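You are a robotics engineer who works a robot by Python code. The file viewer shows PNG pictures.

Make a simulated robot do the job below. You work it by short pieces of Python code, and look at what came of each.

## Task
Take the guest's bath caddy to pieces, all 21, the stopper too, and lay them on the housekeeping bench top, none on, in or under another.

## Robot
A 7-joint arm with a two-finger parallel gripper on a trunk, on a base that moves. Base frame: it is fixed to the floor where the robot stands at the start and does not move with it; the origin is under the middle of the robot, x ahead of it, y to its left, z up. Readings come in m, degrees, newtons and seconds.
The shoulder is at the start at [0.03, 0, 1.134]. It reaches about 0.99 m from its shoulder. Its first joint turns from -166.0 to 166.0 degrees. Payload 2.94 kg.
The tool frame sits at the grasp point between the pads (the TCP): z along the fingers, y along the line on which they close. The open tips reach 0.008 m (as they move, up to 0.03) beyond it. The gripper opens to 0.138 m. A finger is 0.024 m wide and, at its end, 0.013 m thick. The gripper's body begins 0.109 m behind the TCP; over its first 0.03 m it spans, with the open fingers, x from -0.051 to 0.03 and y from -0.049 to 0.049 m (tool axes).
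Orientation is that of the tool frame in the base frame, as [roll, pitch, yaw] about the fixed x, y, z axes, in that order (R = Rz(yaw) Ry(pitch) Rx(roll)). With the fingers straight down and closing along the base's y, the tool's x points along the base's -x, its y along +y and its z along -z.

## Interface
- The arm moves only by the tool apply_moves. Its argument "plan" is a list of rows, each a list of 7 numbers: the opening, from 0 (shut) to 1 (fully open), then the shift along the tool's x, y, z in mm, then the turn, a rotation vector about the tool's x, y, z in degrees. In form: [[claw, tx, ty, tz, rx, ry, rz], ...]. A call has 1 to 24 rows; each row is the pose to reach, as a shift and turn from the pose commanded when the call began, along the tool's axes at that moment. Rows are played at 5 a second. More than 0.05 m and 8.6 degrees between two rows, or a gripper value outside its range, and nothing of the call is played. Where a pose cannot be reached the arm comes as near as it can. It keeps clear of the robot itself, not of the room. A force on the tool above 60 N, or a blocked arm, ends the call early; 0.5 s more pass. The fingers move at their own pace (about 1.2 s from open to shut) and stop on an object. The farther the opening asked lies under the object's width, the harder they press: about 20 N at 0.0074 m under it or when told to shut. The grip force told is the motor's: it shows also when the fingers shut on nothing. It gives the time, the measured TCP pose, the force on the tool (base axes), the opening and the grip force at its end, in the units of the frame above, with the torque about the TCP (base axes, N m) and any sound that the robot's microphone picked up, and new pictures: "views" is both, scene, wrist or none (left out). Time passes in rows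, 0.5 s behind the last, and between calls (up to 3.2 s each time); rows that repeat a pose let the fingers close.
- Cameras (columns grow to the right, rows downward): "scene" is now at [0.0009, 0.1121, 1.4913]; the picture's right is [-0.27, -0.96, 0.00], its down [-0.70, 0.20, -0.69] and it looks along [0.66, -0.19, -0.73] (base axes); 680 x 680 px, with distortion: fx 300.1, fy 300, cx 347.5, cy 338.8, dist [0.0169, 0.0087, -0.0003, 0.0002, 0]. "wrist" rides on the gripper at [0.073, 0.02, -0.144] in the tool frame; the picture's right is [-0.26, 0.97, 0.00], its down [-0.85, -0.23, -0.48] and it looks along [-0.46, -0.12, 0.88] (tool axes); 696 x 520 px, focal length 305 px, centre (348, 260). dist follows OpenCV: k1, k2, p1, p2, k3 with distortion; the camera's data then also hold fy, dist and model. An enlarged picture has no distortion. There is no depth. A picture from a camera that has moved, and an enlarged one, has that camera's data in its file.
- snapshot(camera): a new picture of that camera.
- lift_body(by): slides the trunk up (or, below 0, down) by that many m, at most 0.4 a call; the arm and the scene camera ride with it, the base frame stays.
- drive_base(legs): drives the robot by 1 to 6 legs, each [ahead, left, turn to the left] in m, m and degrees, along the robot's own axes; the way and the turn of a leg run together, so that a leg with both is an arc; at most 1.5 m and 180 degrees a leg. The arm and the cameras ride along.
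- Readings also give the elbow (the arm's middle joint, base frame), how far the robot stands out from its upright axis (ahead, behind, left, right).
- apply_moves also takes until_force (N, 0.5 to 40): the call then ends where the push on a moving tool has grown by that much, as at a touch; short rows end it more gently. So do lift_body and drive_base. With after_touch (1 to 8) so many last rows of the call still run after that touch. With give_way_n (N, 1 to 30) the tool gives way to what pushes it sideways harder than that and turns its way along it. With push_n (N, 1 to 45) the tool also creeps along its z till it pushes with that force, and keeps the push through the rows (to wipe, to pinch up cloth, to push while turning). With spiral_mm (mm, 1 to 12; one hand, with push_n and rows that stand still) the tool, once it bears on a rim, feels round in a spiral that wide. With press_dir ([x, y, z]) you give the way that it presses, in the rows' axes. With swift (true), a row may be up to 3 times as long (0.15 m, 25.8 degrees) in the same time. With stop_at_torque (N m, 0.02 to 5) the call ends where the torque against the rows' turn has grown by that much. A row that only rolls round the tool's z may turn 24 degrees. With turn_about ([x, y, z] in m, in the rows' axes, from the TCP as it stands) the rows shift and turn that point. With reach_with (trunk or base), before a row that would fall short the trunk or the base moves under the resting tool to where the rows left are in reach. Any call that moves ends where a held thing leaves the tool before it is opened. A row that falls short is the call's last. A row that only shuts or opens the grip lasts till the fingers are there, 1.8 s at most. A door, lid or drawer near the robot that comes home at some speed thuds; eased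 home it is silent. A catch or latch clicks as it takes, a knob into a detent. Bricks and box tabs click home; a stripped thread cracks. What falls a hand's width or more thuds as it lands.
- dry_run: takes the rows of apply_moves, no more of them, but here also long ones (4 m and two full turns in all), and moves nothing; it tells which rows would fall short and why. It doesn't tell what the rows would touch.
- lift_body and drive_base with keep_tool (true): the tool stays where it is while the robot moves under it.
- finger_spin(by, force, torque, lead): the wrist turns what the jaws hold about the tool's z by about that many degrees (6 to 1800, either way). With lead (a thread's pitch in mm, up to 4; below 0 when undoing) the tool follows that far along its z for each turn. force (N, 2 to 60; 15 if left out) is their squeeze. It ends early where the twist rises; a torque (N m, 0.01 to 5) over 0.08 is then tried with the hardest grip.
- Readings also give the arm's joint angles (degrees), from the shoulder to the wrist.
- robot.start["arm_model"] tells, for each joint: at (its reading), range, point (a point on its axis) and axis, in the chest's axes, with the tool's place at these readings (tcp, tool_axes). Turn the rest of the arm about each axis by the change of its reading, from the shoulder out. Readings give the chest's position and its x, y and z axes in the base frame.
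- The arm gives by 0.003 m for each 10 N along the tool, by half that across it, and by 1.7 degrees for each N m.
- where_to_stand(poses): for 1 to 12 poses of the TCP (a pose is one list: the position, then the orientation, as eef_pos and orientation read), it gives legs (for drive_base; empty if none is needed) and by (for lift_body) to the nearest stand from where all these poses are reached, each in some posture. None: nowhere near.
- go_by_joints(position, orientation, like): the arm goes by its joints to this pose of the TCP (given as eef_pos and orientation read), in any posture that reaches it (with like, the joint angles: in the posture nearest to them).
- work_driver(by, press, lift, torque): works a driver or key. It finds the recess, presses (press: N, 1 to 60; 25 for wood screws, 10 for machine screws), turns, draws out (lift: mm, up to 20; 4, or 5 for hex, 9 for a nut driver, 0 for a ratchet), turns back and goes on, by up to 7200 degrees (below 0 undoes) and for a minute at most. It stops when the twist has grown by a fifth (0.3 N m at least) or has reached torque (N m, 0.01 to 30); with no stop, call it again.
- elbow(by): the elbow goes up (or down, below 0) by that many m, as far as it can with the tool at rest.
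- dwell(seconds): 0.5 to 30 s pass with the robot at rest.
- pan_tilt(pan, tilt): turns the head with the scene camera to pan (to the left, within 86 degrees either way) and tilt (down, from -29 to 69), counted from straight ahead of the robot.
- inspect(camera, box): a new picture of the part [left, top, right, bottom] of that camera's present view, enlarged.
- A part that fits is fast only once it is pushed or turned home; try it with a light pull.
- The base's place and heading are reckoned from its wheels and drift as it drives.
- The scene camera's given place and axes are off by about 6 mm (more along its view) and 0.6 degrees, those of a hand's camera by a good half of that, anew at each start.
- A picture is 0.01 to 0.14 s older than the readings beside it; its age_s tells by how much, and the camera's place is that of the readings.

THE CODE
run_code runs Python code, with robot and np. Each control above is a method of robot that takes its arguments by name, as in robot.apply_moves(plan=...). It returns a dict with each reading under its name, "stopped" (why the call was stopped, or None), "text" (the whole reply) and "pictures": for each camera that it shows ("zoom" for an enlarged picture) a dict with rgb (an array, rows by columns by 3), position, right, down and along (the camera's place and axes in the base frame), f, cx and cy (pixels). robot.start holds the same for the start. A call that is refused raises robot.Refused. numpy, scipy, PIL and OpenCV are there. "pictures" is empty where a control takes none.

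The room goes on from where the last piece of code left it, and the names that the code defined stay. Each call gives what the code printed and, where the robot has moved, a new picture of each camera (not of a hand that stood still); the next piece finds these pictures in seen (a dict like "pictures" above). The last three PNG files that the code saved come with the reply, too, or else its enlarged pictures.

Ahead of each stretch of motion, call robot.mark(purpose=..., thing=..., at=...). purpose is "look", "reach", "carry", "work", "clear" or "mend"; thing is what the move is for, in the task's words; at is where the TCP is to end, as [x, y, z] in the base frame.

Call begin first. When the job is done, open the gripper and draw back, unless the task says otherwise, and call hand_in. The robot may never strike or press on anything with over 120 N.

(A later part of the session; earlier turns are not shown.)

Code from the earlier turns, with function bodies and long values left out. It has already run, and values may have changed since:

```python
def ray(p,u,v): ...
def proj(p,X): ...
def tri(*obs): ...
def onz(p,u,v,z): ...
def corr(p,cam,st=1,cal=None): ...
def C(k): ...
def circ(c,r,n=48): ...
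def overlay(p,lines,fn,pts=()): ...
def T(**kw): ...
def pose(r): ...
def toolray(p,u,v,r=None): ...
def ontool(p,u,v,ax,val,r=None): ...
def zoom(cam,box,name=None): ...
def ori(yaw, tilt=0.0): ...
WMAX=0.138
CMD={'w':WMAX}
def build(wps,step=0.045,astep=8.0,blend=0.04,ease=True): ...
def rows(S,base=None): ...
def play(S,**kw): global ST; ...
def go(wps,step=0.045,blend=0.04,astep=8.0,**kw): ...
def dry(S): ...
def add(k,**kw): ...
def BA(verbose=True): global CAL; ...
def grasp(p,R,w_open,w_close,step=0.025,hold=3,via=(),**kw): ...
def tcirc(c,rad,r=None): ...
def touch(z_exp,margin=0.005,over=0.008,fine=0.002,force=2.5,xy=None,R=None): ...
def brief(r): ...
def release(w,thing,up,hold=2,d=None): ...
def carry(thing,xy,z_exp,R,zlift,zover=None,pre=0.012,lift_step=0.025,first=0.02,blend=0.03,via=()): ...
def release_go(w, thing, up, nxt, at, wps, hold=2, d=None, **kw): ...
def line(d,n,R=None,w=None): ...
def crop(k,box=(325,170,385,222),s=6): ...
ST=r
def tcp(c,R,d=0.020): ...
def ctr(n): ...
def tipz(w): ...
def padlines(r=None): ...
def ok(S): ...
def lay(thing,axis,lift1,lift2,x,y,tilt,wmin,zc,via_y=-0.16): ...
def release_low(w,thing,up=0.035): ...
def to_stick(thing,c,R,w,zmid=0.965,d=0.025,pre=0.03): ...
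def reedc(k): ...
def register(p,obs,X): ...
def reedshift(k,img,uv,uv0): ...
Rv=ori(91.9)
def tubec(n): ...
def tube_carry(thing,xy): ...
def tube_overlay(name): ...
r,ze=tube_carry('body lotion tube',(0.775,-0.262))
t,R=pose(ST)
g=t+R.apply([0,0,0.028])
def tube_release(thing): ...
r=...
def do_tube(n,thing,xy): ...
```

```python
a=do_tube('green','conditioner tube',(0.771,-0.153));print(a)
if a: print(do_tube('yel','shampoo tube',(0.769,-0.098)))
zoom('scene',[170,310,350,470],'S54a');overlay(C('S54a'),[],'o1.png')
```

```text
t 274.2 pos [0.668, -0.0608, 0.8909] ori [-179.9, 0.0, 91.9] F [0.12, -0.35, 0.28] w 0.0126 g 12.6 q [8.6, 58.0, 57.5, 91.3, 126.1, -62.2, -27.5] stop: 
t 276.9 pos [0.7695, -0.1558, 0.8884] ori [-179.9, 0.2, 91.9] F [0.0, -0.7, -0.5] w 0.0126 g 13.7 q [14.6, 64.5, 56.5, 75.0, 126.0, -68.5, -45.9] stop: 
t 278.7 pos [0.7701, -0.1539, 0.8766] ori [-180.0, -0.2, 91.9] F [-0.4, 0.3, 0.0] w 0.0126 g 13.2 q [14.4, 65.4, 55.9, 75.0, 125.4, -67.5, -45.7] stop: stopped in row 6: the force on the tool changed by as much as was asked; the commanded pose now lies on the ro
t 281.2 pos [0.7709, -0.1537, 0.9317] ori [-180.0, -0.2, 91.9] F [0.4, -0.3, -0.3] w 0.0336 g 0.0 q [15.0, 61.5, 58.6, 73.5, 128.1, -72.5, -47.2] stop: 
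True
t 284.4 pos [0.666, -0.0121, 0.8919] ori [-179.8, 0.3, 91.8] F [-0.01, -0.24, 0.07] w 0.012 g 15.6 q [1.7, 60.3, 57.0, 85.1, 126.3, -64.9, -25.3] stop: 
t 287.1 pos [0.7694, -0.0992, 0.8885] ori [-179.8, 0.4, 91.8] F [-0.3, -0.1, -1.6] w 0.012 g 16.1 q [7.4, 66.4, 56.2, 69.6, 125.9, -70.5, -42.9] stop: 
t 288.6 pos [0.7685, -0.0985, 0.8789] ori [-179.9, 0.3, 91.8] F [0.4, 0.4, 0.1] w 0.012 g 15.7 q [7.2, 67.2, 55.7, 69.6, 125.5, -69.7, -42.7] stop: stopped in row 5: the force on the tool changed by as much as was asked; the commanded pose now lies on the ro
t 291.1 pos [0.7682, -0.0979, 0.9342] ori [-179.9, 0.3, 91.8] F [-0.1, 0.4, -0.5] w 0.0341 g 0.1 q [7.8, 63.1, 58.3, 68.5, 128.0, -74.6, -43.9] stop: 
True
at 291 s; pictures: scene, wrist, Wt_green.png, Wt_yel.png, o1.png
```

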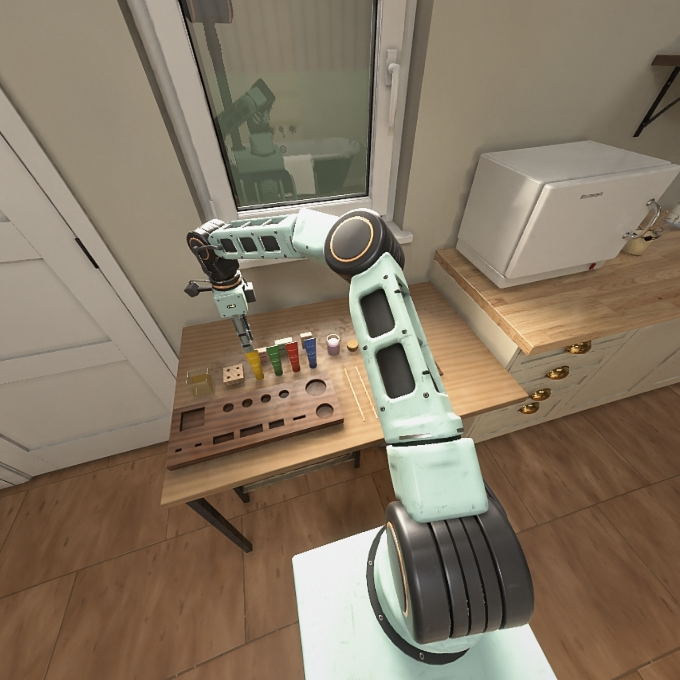

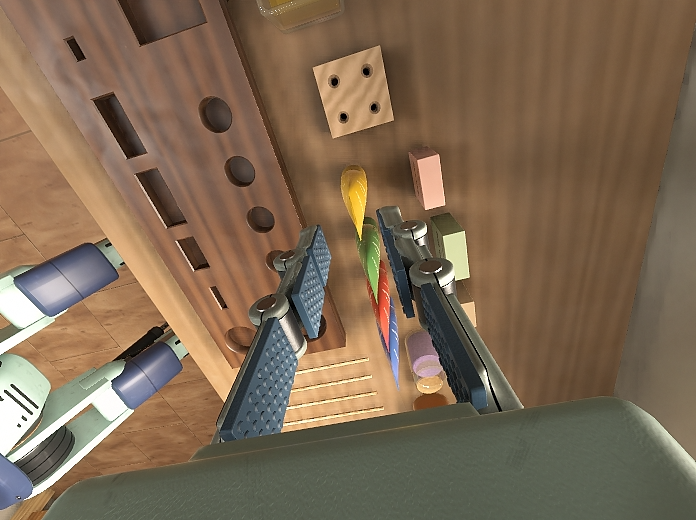

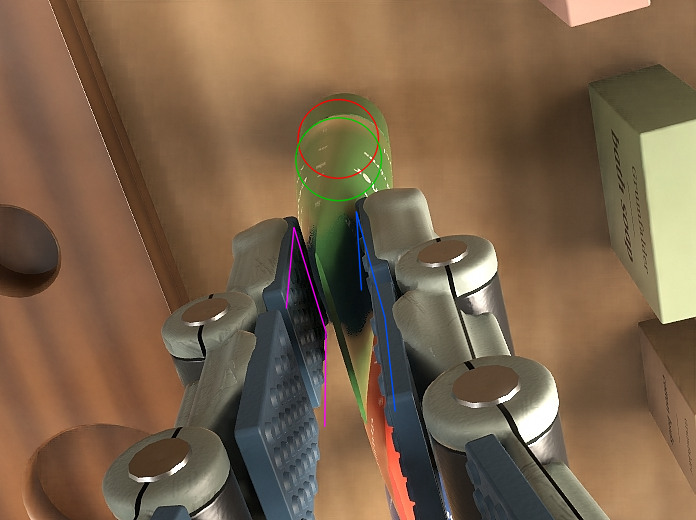

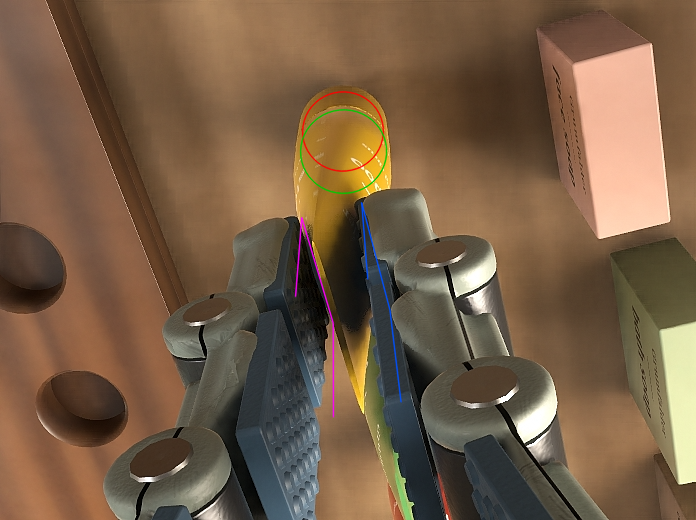

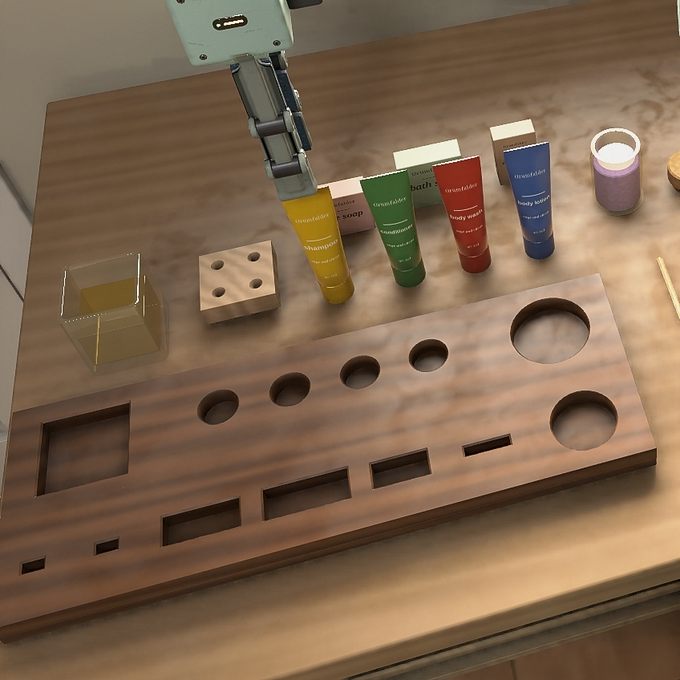

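```python
robot.mark(purpose='clear',thing='bath caddy',at=[0.58,-0.12,1.10])
p,R=pose(ST)
S=build([(p+[-0.01,0,0.06],R,0.06),([0.58,-0.12,1.10],R,WMAX)])
if ok(S): play(S)
zoom('scene',[155,300,345,490],'F1'); zoom('wrist',[230,130,560,420],'F2'); zoom('scene',[310,300,460,440],'F3')
```

```text
t 293.2 pos [0.5806, -0.1194, 1.1002] ori [-179.9, 0.4, 91.7] F [-0.6, -0.4, -0.2] w 0.1383 g 0.0 q [32.5, 32.6, 80.8, 101.7, 146.6, -75.5, -35.1] stop:
at 293 s; pictures: scene, wrist, 350_zoom.png, 351_zoom.png, 352_zoom.png
```

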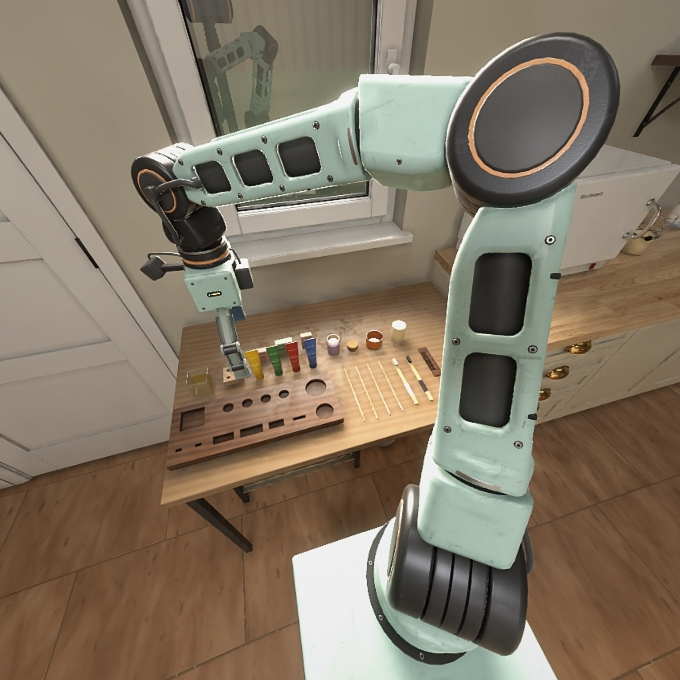

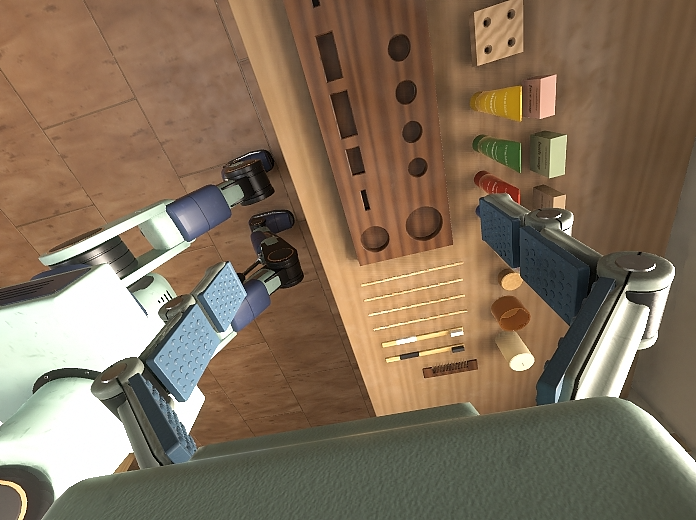

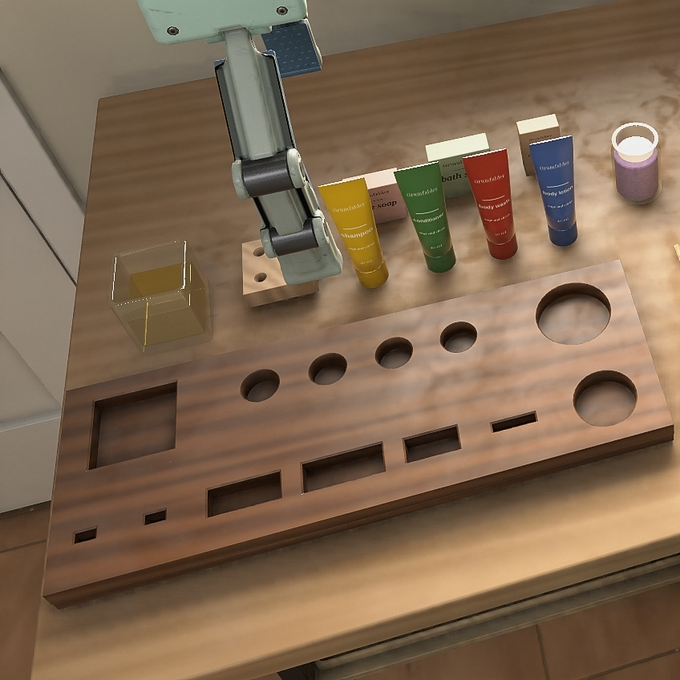

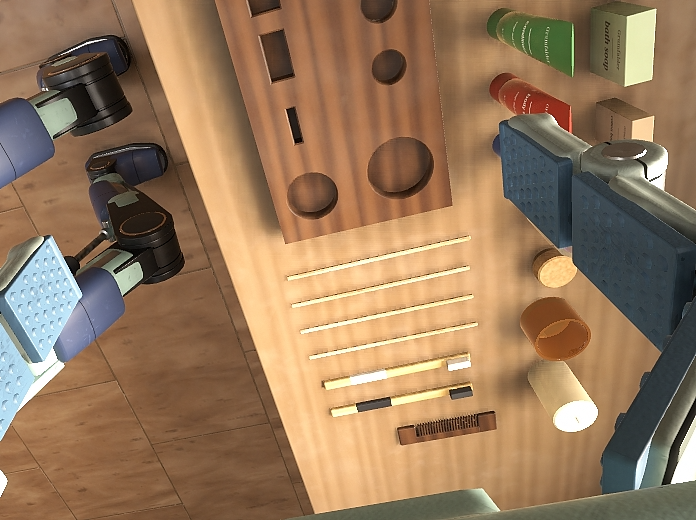

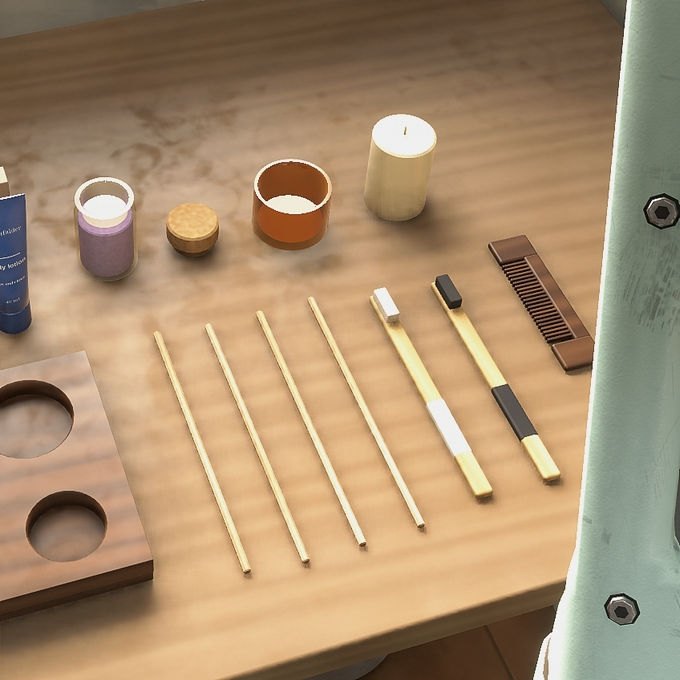

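Request:
hand_in()

```text
Handed in.
```

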